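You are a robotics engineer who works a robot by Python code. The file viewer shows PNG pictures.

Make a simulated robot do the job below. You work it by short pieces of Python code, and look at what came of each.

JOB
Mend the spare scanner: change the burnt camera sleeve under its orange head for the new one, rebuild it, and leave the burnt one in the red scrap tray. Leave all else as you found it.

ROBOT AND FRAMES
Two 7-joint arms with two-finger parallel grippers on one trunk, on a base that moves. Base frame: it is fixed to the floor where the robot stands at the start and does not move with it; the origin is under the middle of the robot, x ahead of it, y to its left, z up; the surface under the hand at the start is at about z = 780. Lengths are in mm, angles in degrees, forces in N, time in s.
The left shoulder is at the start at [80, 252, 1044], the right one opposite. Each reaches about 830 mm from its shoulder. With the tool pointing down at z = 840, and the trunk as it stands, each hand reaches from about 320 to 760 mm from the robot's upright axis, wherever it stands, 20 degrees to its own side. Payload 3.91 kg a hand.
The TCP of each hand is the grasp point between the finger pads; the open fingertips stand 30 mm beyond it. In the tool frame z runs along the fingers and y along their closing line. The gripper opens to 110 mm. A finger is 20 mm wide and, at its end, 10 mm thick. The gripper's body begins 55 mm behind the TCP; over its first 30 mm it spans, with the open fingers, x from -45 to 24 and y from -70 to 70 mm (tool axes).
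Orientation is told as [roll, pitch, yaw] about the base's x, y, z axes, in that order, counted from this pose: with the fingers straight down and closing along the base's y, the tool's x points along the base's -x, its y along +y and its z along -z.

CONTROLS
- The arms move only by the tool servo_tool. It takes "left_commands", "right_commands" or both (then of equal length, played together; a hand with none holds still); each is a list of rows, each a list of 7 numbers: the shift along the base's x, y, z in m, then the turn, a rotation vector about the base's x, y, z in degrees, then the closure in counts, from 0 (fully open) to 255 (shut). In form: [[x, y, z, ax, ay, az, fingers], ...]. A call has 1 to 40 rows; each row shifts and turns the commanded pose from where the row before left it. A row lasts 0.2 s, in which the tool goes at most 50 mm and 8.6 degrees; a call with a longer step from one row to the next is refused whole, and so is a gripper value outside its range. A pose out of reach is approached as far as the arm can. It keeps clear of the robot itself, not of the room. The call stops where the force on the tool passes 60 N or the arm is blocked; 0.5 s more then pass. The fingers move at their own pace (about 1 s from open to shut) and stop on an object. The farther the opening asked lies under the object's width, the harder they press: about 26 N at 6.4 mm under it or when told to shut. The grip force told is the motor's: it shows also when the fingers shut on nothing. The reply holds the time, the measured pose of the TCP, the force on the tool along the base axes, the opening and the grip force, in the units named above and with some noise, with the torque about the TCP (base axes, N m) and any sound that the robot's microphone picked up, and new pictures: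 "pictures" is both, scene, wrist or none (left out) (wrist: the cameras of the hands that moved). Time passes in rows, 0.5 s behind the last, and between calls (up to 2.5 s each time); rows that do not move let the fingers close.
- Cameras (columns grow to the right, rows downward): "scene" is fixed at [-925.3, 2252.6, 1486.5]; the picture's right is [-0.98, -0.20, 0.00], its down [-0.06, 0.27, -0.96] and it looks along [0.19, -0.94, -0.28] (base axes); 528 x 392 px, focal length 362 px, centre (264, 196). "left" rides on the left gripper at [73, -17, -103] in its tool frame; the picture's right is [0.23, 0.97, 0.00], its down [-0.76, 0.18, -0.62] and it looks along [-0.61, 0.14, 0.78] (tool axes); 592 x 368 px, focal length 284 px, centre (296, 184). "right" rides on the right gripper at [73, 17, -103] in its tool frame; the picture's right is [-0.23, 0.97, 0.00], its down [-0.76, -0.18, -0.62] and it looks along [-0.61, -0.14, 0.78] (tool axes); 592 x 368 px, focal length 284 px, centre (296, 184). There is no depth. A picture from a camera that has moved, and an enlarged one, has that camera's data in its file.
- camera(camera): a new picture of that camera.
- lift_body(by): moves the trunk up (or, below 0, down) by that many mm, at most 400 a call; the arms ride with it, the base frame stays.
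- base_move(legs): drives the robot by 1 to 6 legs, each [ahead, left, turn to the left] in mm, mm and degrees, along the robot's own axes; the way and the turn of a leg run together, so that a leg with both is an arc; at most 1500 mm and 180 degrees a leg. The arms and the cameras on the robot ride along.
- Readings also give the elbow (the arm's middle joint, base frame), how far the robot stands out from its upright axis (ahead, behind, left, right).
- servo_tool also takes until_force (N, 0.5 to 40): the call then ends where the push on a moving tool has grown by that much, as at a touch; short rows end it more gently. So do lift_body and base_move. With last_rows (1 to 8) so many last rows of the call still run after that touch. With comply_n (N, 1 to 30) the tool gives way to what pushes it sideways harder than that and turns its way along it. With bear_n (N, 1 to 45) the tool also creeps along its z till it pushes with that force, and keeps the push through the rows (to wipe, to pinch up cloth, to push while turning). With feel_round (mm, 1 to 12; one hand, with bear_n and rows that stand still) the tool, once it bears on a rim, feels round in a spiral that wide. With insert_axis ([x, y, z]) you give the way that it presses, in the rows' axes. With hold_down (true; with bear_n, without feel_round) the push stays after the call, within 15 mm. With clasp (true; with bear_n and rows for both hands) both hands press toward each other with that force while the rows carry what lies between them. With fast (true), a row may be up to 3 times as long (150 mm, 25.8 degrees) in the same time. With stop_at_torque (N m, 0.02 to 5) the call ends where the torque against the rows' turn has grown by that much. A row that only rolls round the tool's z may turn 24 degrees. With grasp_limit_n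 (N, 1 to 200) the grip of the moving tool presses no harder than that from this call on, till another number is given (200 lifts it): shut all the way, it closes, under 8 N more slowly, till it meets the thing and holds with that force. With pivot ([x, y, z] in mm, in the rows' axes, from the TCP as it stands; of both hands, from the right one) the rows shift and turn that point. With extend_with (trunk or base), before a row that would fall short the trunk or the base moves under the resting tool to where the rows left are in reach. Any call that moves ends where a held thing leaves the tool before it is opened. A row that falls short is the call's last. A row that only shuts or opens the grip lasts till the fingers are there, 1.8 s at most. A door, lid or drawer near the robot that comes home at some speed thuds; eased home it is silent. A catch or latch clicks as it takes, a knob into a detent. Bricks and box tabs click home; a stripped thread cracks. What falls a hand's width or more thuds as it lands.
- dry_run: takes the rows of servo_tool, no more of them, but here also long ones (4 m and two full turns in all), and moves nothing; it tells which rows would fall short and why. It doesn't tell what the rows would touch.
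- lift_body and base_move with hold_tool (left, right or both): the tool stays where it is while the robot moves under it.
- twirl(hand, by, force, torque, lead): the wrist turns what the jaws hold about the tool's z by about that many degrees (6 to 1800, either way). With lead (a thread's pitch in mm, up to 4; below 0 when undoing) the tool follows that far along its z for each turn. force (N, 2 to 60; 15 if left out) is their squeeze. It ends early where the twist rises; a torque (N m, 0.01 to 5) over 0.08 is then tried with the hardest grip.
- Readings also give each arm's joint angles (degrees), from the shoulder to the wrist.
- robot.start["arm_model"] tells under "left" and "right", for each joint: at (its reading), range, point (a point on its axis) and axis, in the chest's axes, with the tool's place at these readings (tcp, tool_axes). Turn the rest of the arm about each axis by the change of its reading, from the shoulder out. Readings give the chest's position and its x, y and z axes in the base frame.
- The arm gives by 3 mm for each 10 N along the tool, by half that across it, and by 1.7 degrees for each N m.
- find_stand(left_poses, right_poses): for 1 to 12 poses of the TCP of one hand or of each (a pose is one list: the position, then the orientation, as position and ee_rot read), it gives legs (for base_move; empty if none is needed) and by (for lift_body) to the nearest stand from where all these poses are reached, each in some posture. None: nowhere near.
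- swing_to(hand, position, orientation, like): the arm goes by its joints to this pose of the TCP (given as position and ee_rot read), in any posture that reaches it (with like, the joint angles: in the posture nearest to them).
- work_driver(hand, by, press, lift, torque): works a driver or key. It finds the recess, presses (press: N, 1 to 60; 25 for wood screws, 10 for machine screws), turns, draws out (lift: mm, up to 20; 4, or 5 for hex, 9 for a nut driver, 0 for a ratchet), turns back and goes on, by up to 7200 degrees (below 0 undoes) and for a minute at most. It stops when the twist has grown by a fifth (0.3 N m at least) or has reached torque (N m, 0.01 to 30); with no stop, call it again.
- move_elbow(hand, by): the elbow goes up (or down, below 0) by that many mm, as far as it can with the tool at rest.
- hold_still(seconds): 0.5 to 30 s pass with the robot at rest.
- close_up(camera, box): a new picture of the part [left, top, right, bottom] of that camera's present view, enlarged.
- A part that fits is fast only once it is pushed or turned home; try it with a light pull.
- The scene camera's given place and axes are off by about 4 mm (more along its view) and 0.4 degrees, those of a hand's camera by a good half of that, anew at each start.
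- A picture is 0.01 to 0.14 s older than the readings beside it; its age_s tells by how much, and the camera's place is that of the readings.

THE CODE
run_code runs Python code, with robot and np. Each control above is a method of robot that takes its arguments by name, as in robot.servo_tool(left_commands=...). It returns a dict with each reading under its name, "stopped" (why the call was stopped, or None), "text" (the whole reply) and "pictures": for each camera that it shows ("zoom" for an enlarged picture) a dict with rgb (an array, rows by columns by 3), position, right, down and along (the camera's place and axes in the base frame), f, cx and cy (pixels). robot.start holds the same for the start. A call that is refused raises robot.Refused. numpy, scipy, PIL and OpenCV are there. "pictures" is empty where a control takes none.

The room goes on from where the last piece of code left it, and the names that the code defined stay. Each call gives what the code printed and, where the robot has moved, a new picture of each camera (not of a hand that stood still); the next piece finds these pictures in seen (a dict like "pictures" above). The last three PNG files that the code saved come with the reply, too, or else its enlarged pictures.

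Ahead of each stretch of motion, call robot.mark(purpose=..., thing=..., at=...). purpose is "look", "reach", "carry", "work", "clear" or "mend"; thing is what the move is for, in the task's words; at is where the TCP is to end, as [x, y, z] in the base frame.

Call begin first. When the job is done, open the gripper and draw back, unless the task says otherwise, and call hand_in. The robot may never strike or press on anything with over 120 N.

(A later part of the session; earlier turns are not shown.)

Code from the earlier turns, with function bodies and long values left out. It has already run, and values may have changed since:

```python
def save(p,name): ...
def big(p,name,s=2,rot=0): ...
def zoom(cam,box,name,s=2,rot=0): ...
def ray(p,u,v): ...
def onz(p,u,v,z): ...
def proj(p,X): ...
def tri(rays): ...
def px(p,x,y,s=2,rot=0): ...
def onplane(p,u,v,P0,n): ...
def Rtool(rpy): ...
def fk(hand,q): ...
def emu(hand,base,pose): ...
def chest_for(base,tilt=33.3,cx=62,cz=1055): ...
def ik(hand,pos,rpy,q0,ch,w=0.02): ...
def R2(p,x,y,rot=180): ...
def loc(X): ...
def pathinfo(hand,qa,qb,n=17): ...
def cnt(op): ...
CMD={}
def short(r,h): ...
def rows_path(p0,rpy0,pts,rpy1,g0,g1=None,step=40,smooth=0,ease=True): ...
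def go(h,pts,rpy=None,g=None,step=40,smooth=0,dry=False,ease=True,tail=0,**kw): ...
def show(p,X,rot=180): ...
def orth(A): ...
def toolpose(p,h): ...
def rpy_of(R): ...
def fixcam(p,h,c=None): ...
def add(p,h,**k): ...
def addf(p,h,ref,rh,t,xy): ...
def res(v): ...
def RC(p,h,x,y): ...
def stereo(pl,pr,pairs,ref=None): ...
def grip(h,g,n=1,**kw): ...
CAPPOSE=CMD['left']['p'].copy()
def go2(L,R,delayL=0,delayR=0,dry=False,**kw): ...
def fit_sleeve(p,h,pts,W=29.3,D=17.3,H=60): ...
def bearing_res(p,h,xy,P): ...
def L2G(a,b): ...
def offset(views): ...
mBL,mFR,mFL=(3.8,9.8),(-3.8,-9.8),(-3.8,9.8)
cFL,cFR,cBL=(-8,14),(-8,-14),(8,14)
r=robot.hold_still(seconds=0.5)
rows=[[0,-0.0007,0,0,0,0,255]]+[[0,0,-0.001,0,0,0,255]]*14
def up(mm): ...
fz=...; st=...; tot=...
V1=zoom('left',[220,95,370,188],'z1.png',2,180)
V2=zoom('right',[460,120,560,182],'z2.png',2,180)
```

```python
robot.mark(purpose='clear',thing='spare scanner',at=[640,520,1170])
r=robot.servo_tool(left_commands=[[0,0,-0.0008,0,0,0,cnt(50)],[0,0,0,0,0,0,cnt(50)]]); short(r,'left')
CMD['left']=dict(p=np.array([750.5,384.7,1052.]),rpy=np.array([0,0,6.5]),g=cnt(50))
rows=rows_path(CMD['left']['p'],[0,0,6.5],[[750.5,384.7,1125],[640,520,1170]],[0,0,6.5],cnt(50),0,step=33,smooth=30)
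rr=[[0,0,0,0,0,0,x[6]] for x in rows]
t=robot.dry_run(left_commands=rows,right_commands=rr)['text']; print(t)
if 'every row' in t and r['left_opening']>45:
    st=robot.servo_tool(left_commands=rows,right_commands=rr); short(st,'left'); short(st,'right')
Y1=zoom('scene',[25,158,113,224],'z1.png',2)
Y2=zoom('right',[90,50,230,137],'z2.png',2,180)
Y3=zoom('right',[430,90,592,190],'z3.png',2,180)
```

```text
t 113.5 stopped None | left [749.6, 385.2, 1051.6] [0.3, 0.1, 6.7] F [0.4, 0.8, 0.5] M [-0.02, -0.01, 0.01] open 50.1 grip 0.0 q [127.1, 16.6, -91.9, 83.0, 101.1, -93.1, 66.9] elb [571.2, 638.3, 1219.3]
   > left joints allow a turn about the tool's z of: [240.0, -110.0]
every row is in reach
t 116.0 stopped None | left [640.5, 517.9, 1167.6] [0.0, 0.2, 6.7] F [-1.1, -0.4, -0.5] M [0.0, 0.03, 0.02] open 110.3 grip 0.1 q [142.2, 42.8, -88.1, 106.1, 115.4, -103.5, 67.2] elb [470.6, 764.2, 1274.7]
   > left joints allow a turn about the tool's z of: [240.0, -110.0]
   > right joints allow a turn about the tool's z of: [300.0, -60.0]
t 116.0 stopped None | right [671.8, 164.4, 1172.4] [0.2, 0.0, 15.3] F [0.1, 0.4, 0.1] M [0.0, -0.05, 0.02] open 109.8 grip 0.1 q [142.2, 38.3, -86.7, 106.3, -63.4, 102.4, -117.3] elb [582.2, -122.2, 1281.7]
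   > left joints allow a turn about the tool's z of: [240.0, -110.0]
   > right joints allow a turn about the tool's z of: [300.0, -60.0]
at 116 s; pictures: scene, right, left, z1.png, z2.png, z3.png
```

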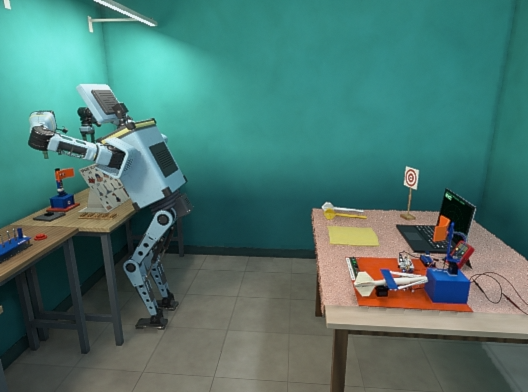

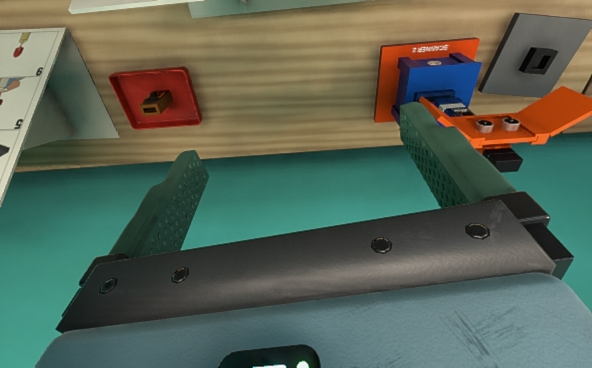

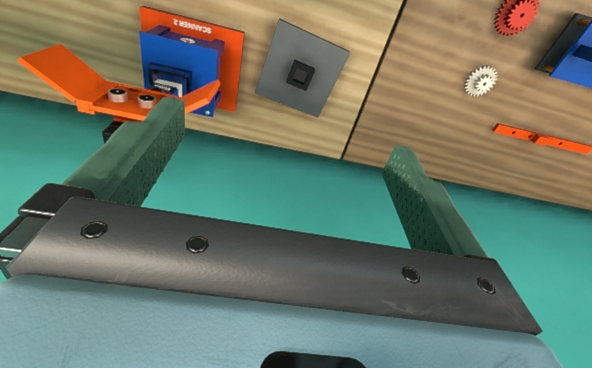

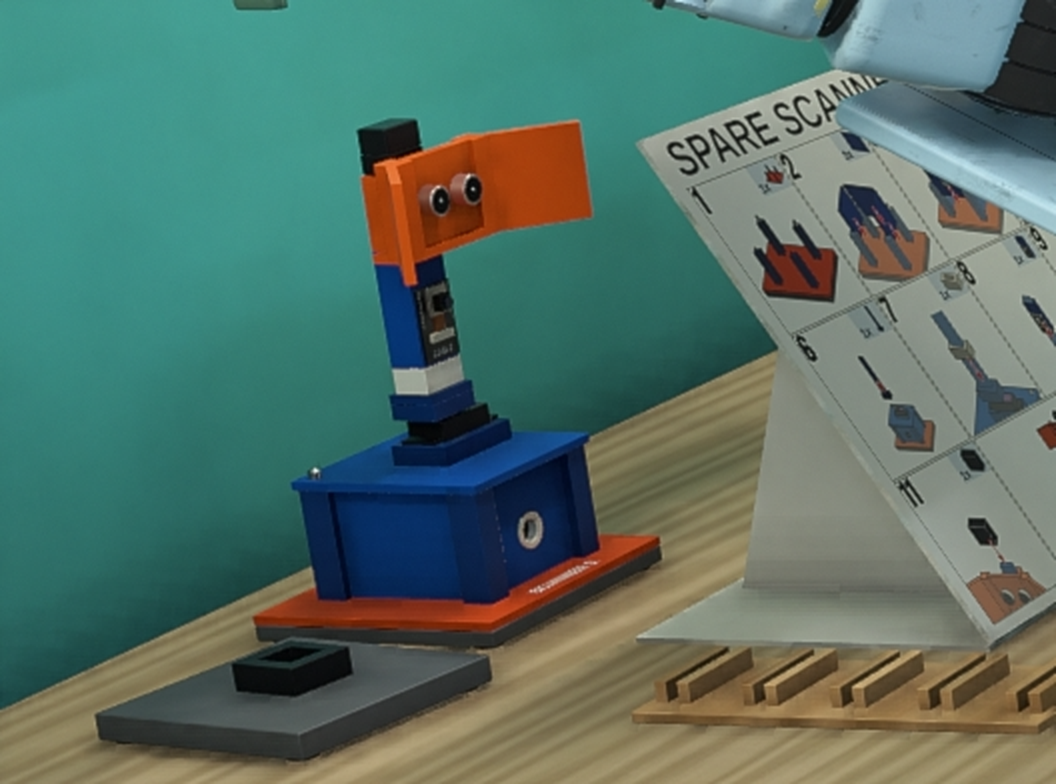

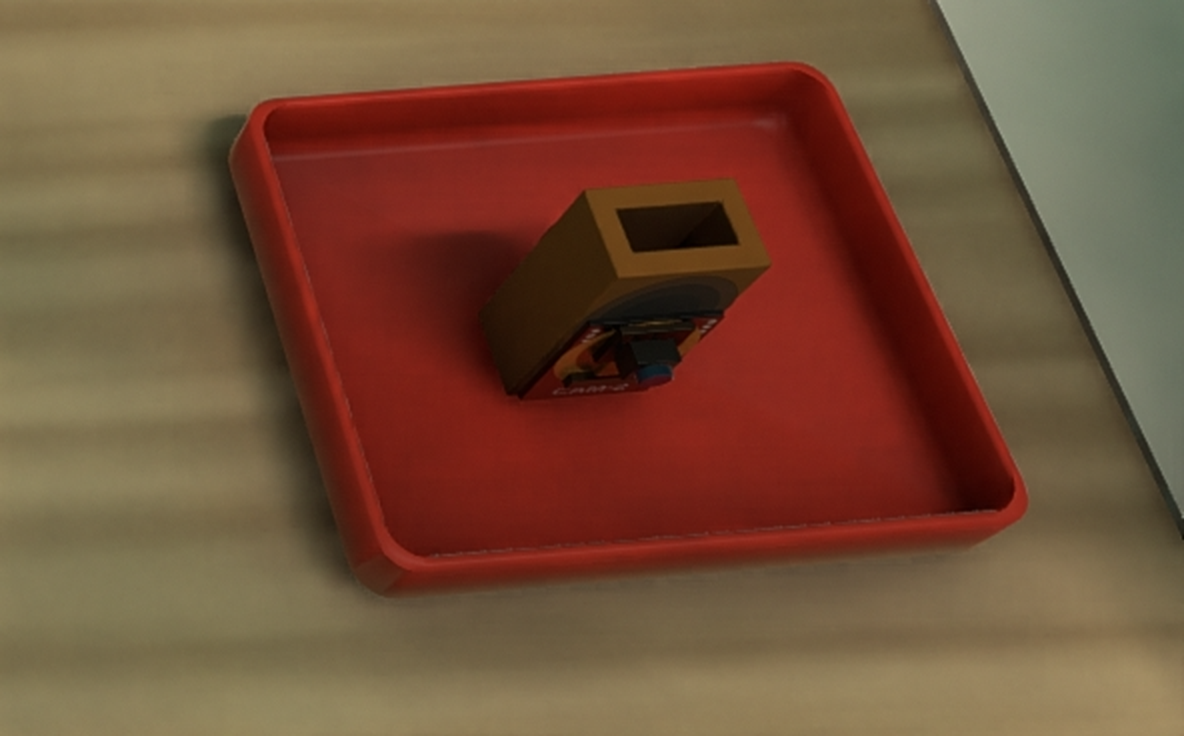

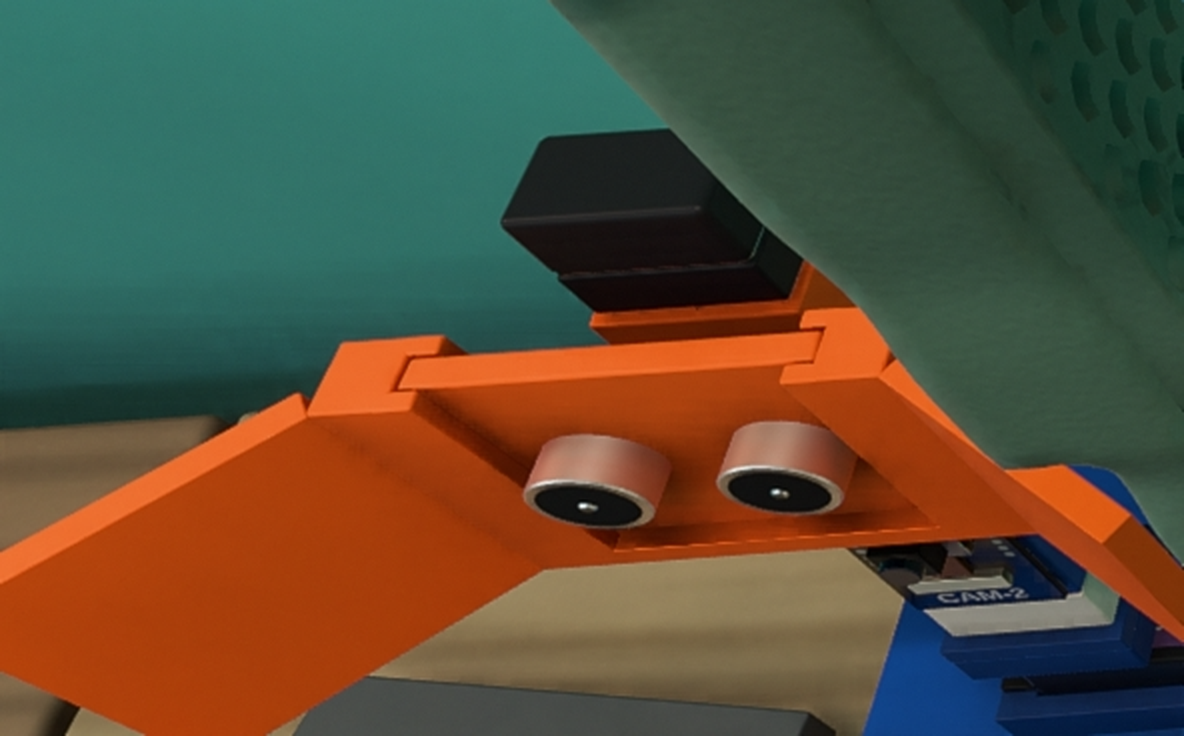

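Request:
hand_in()

```text
Handed in.
```

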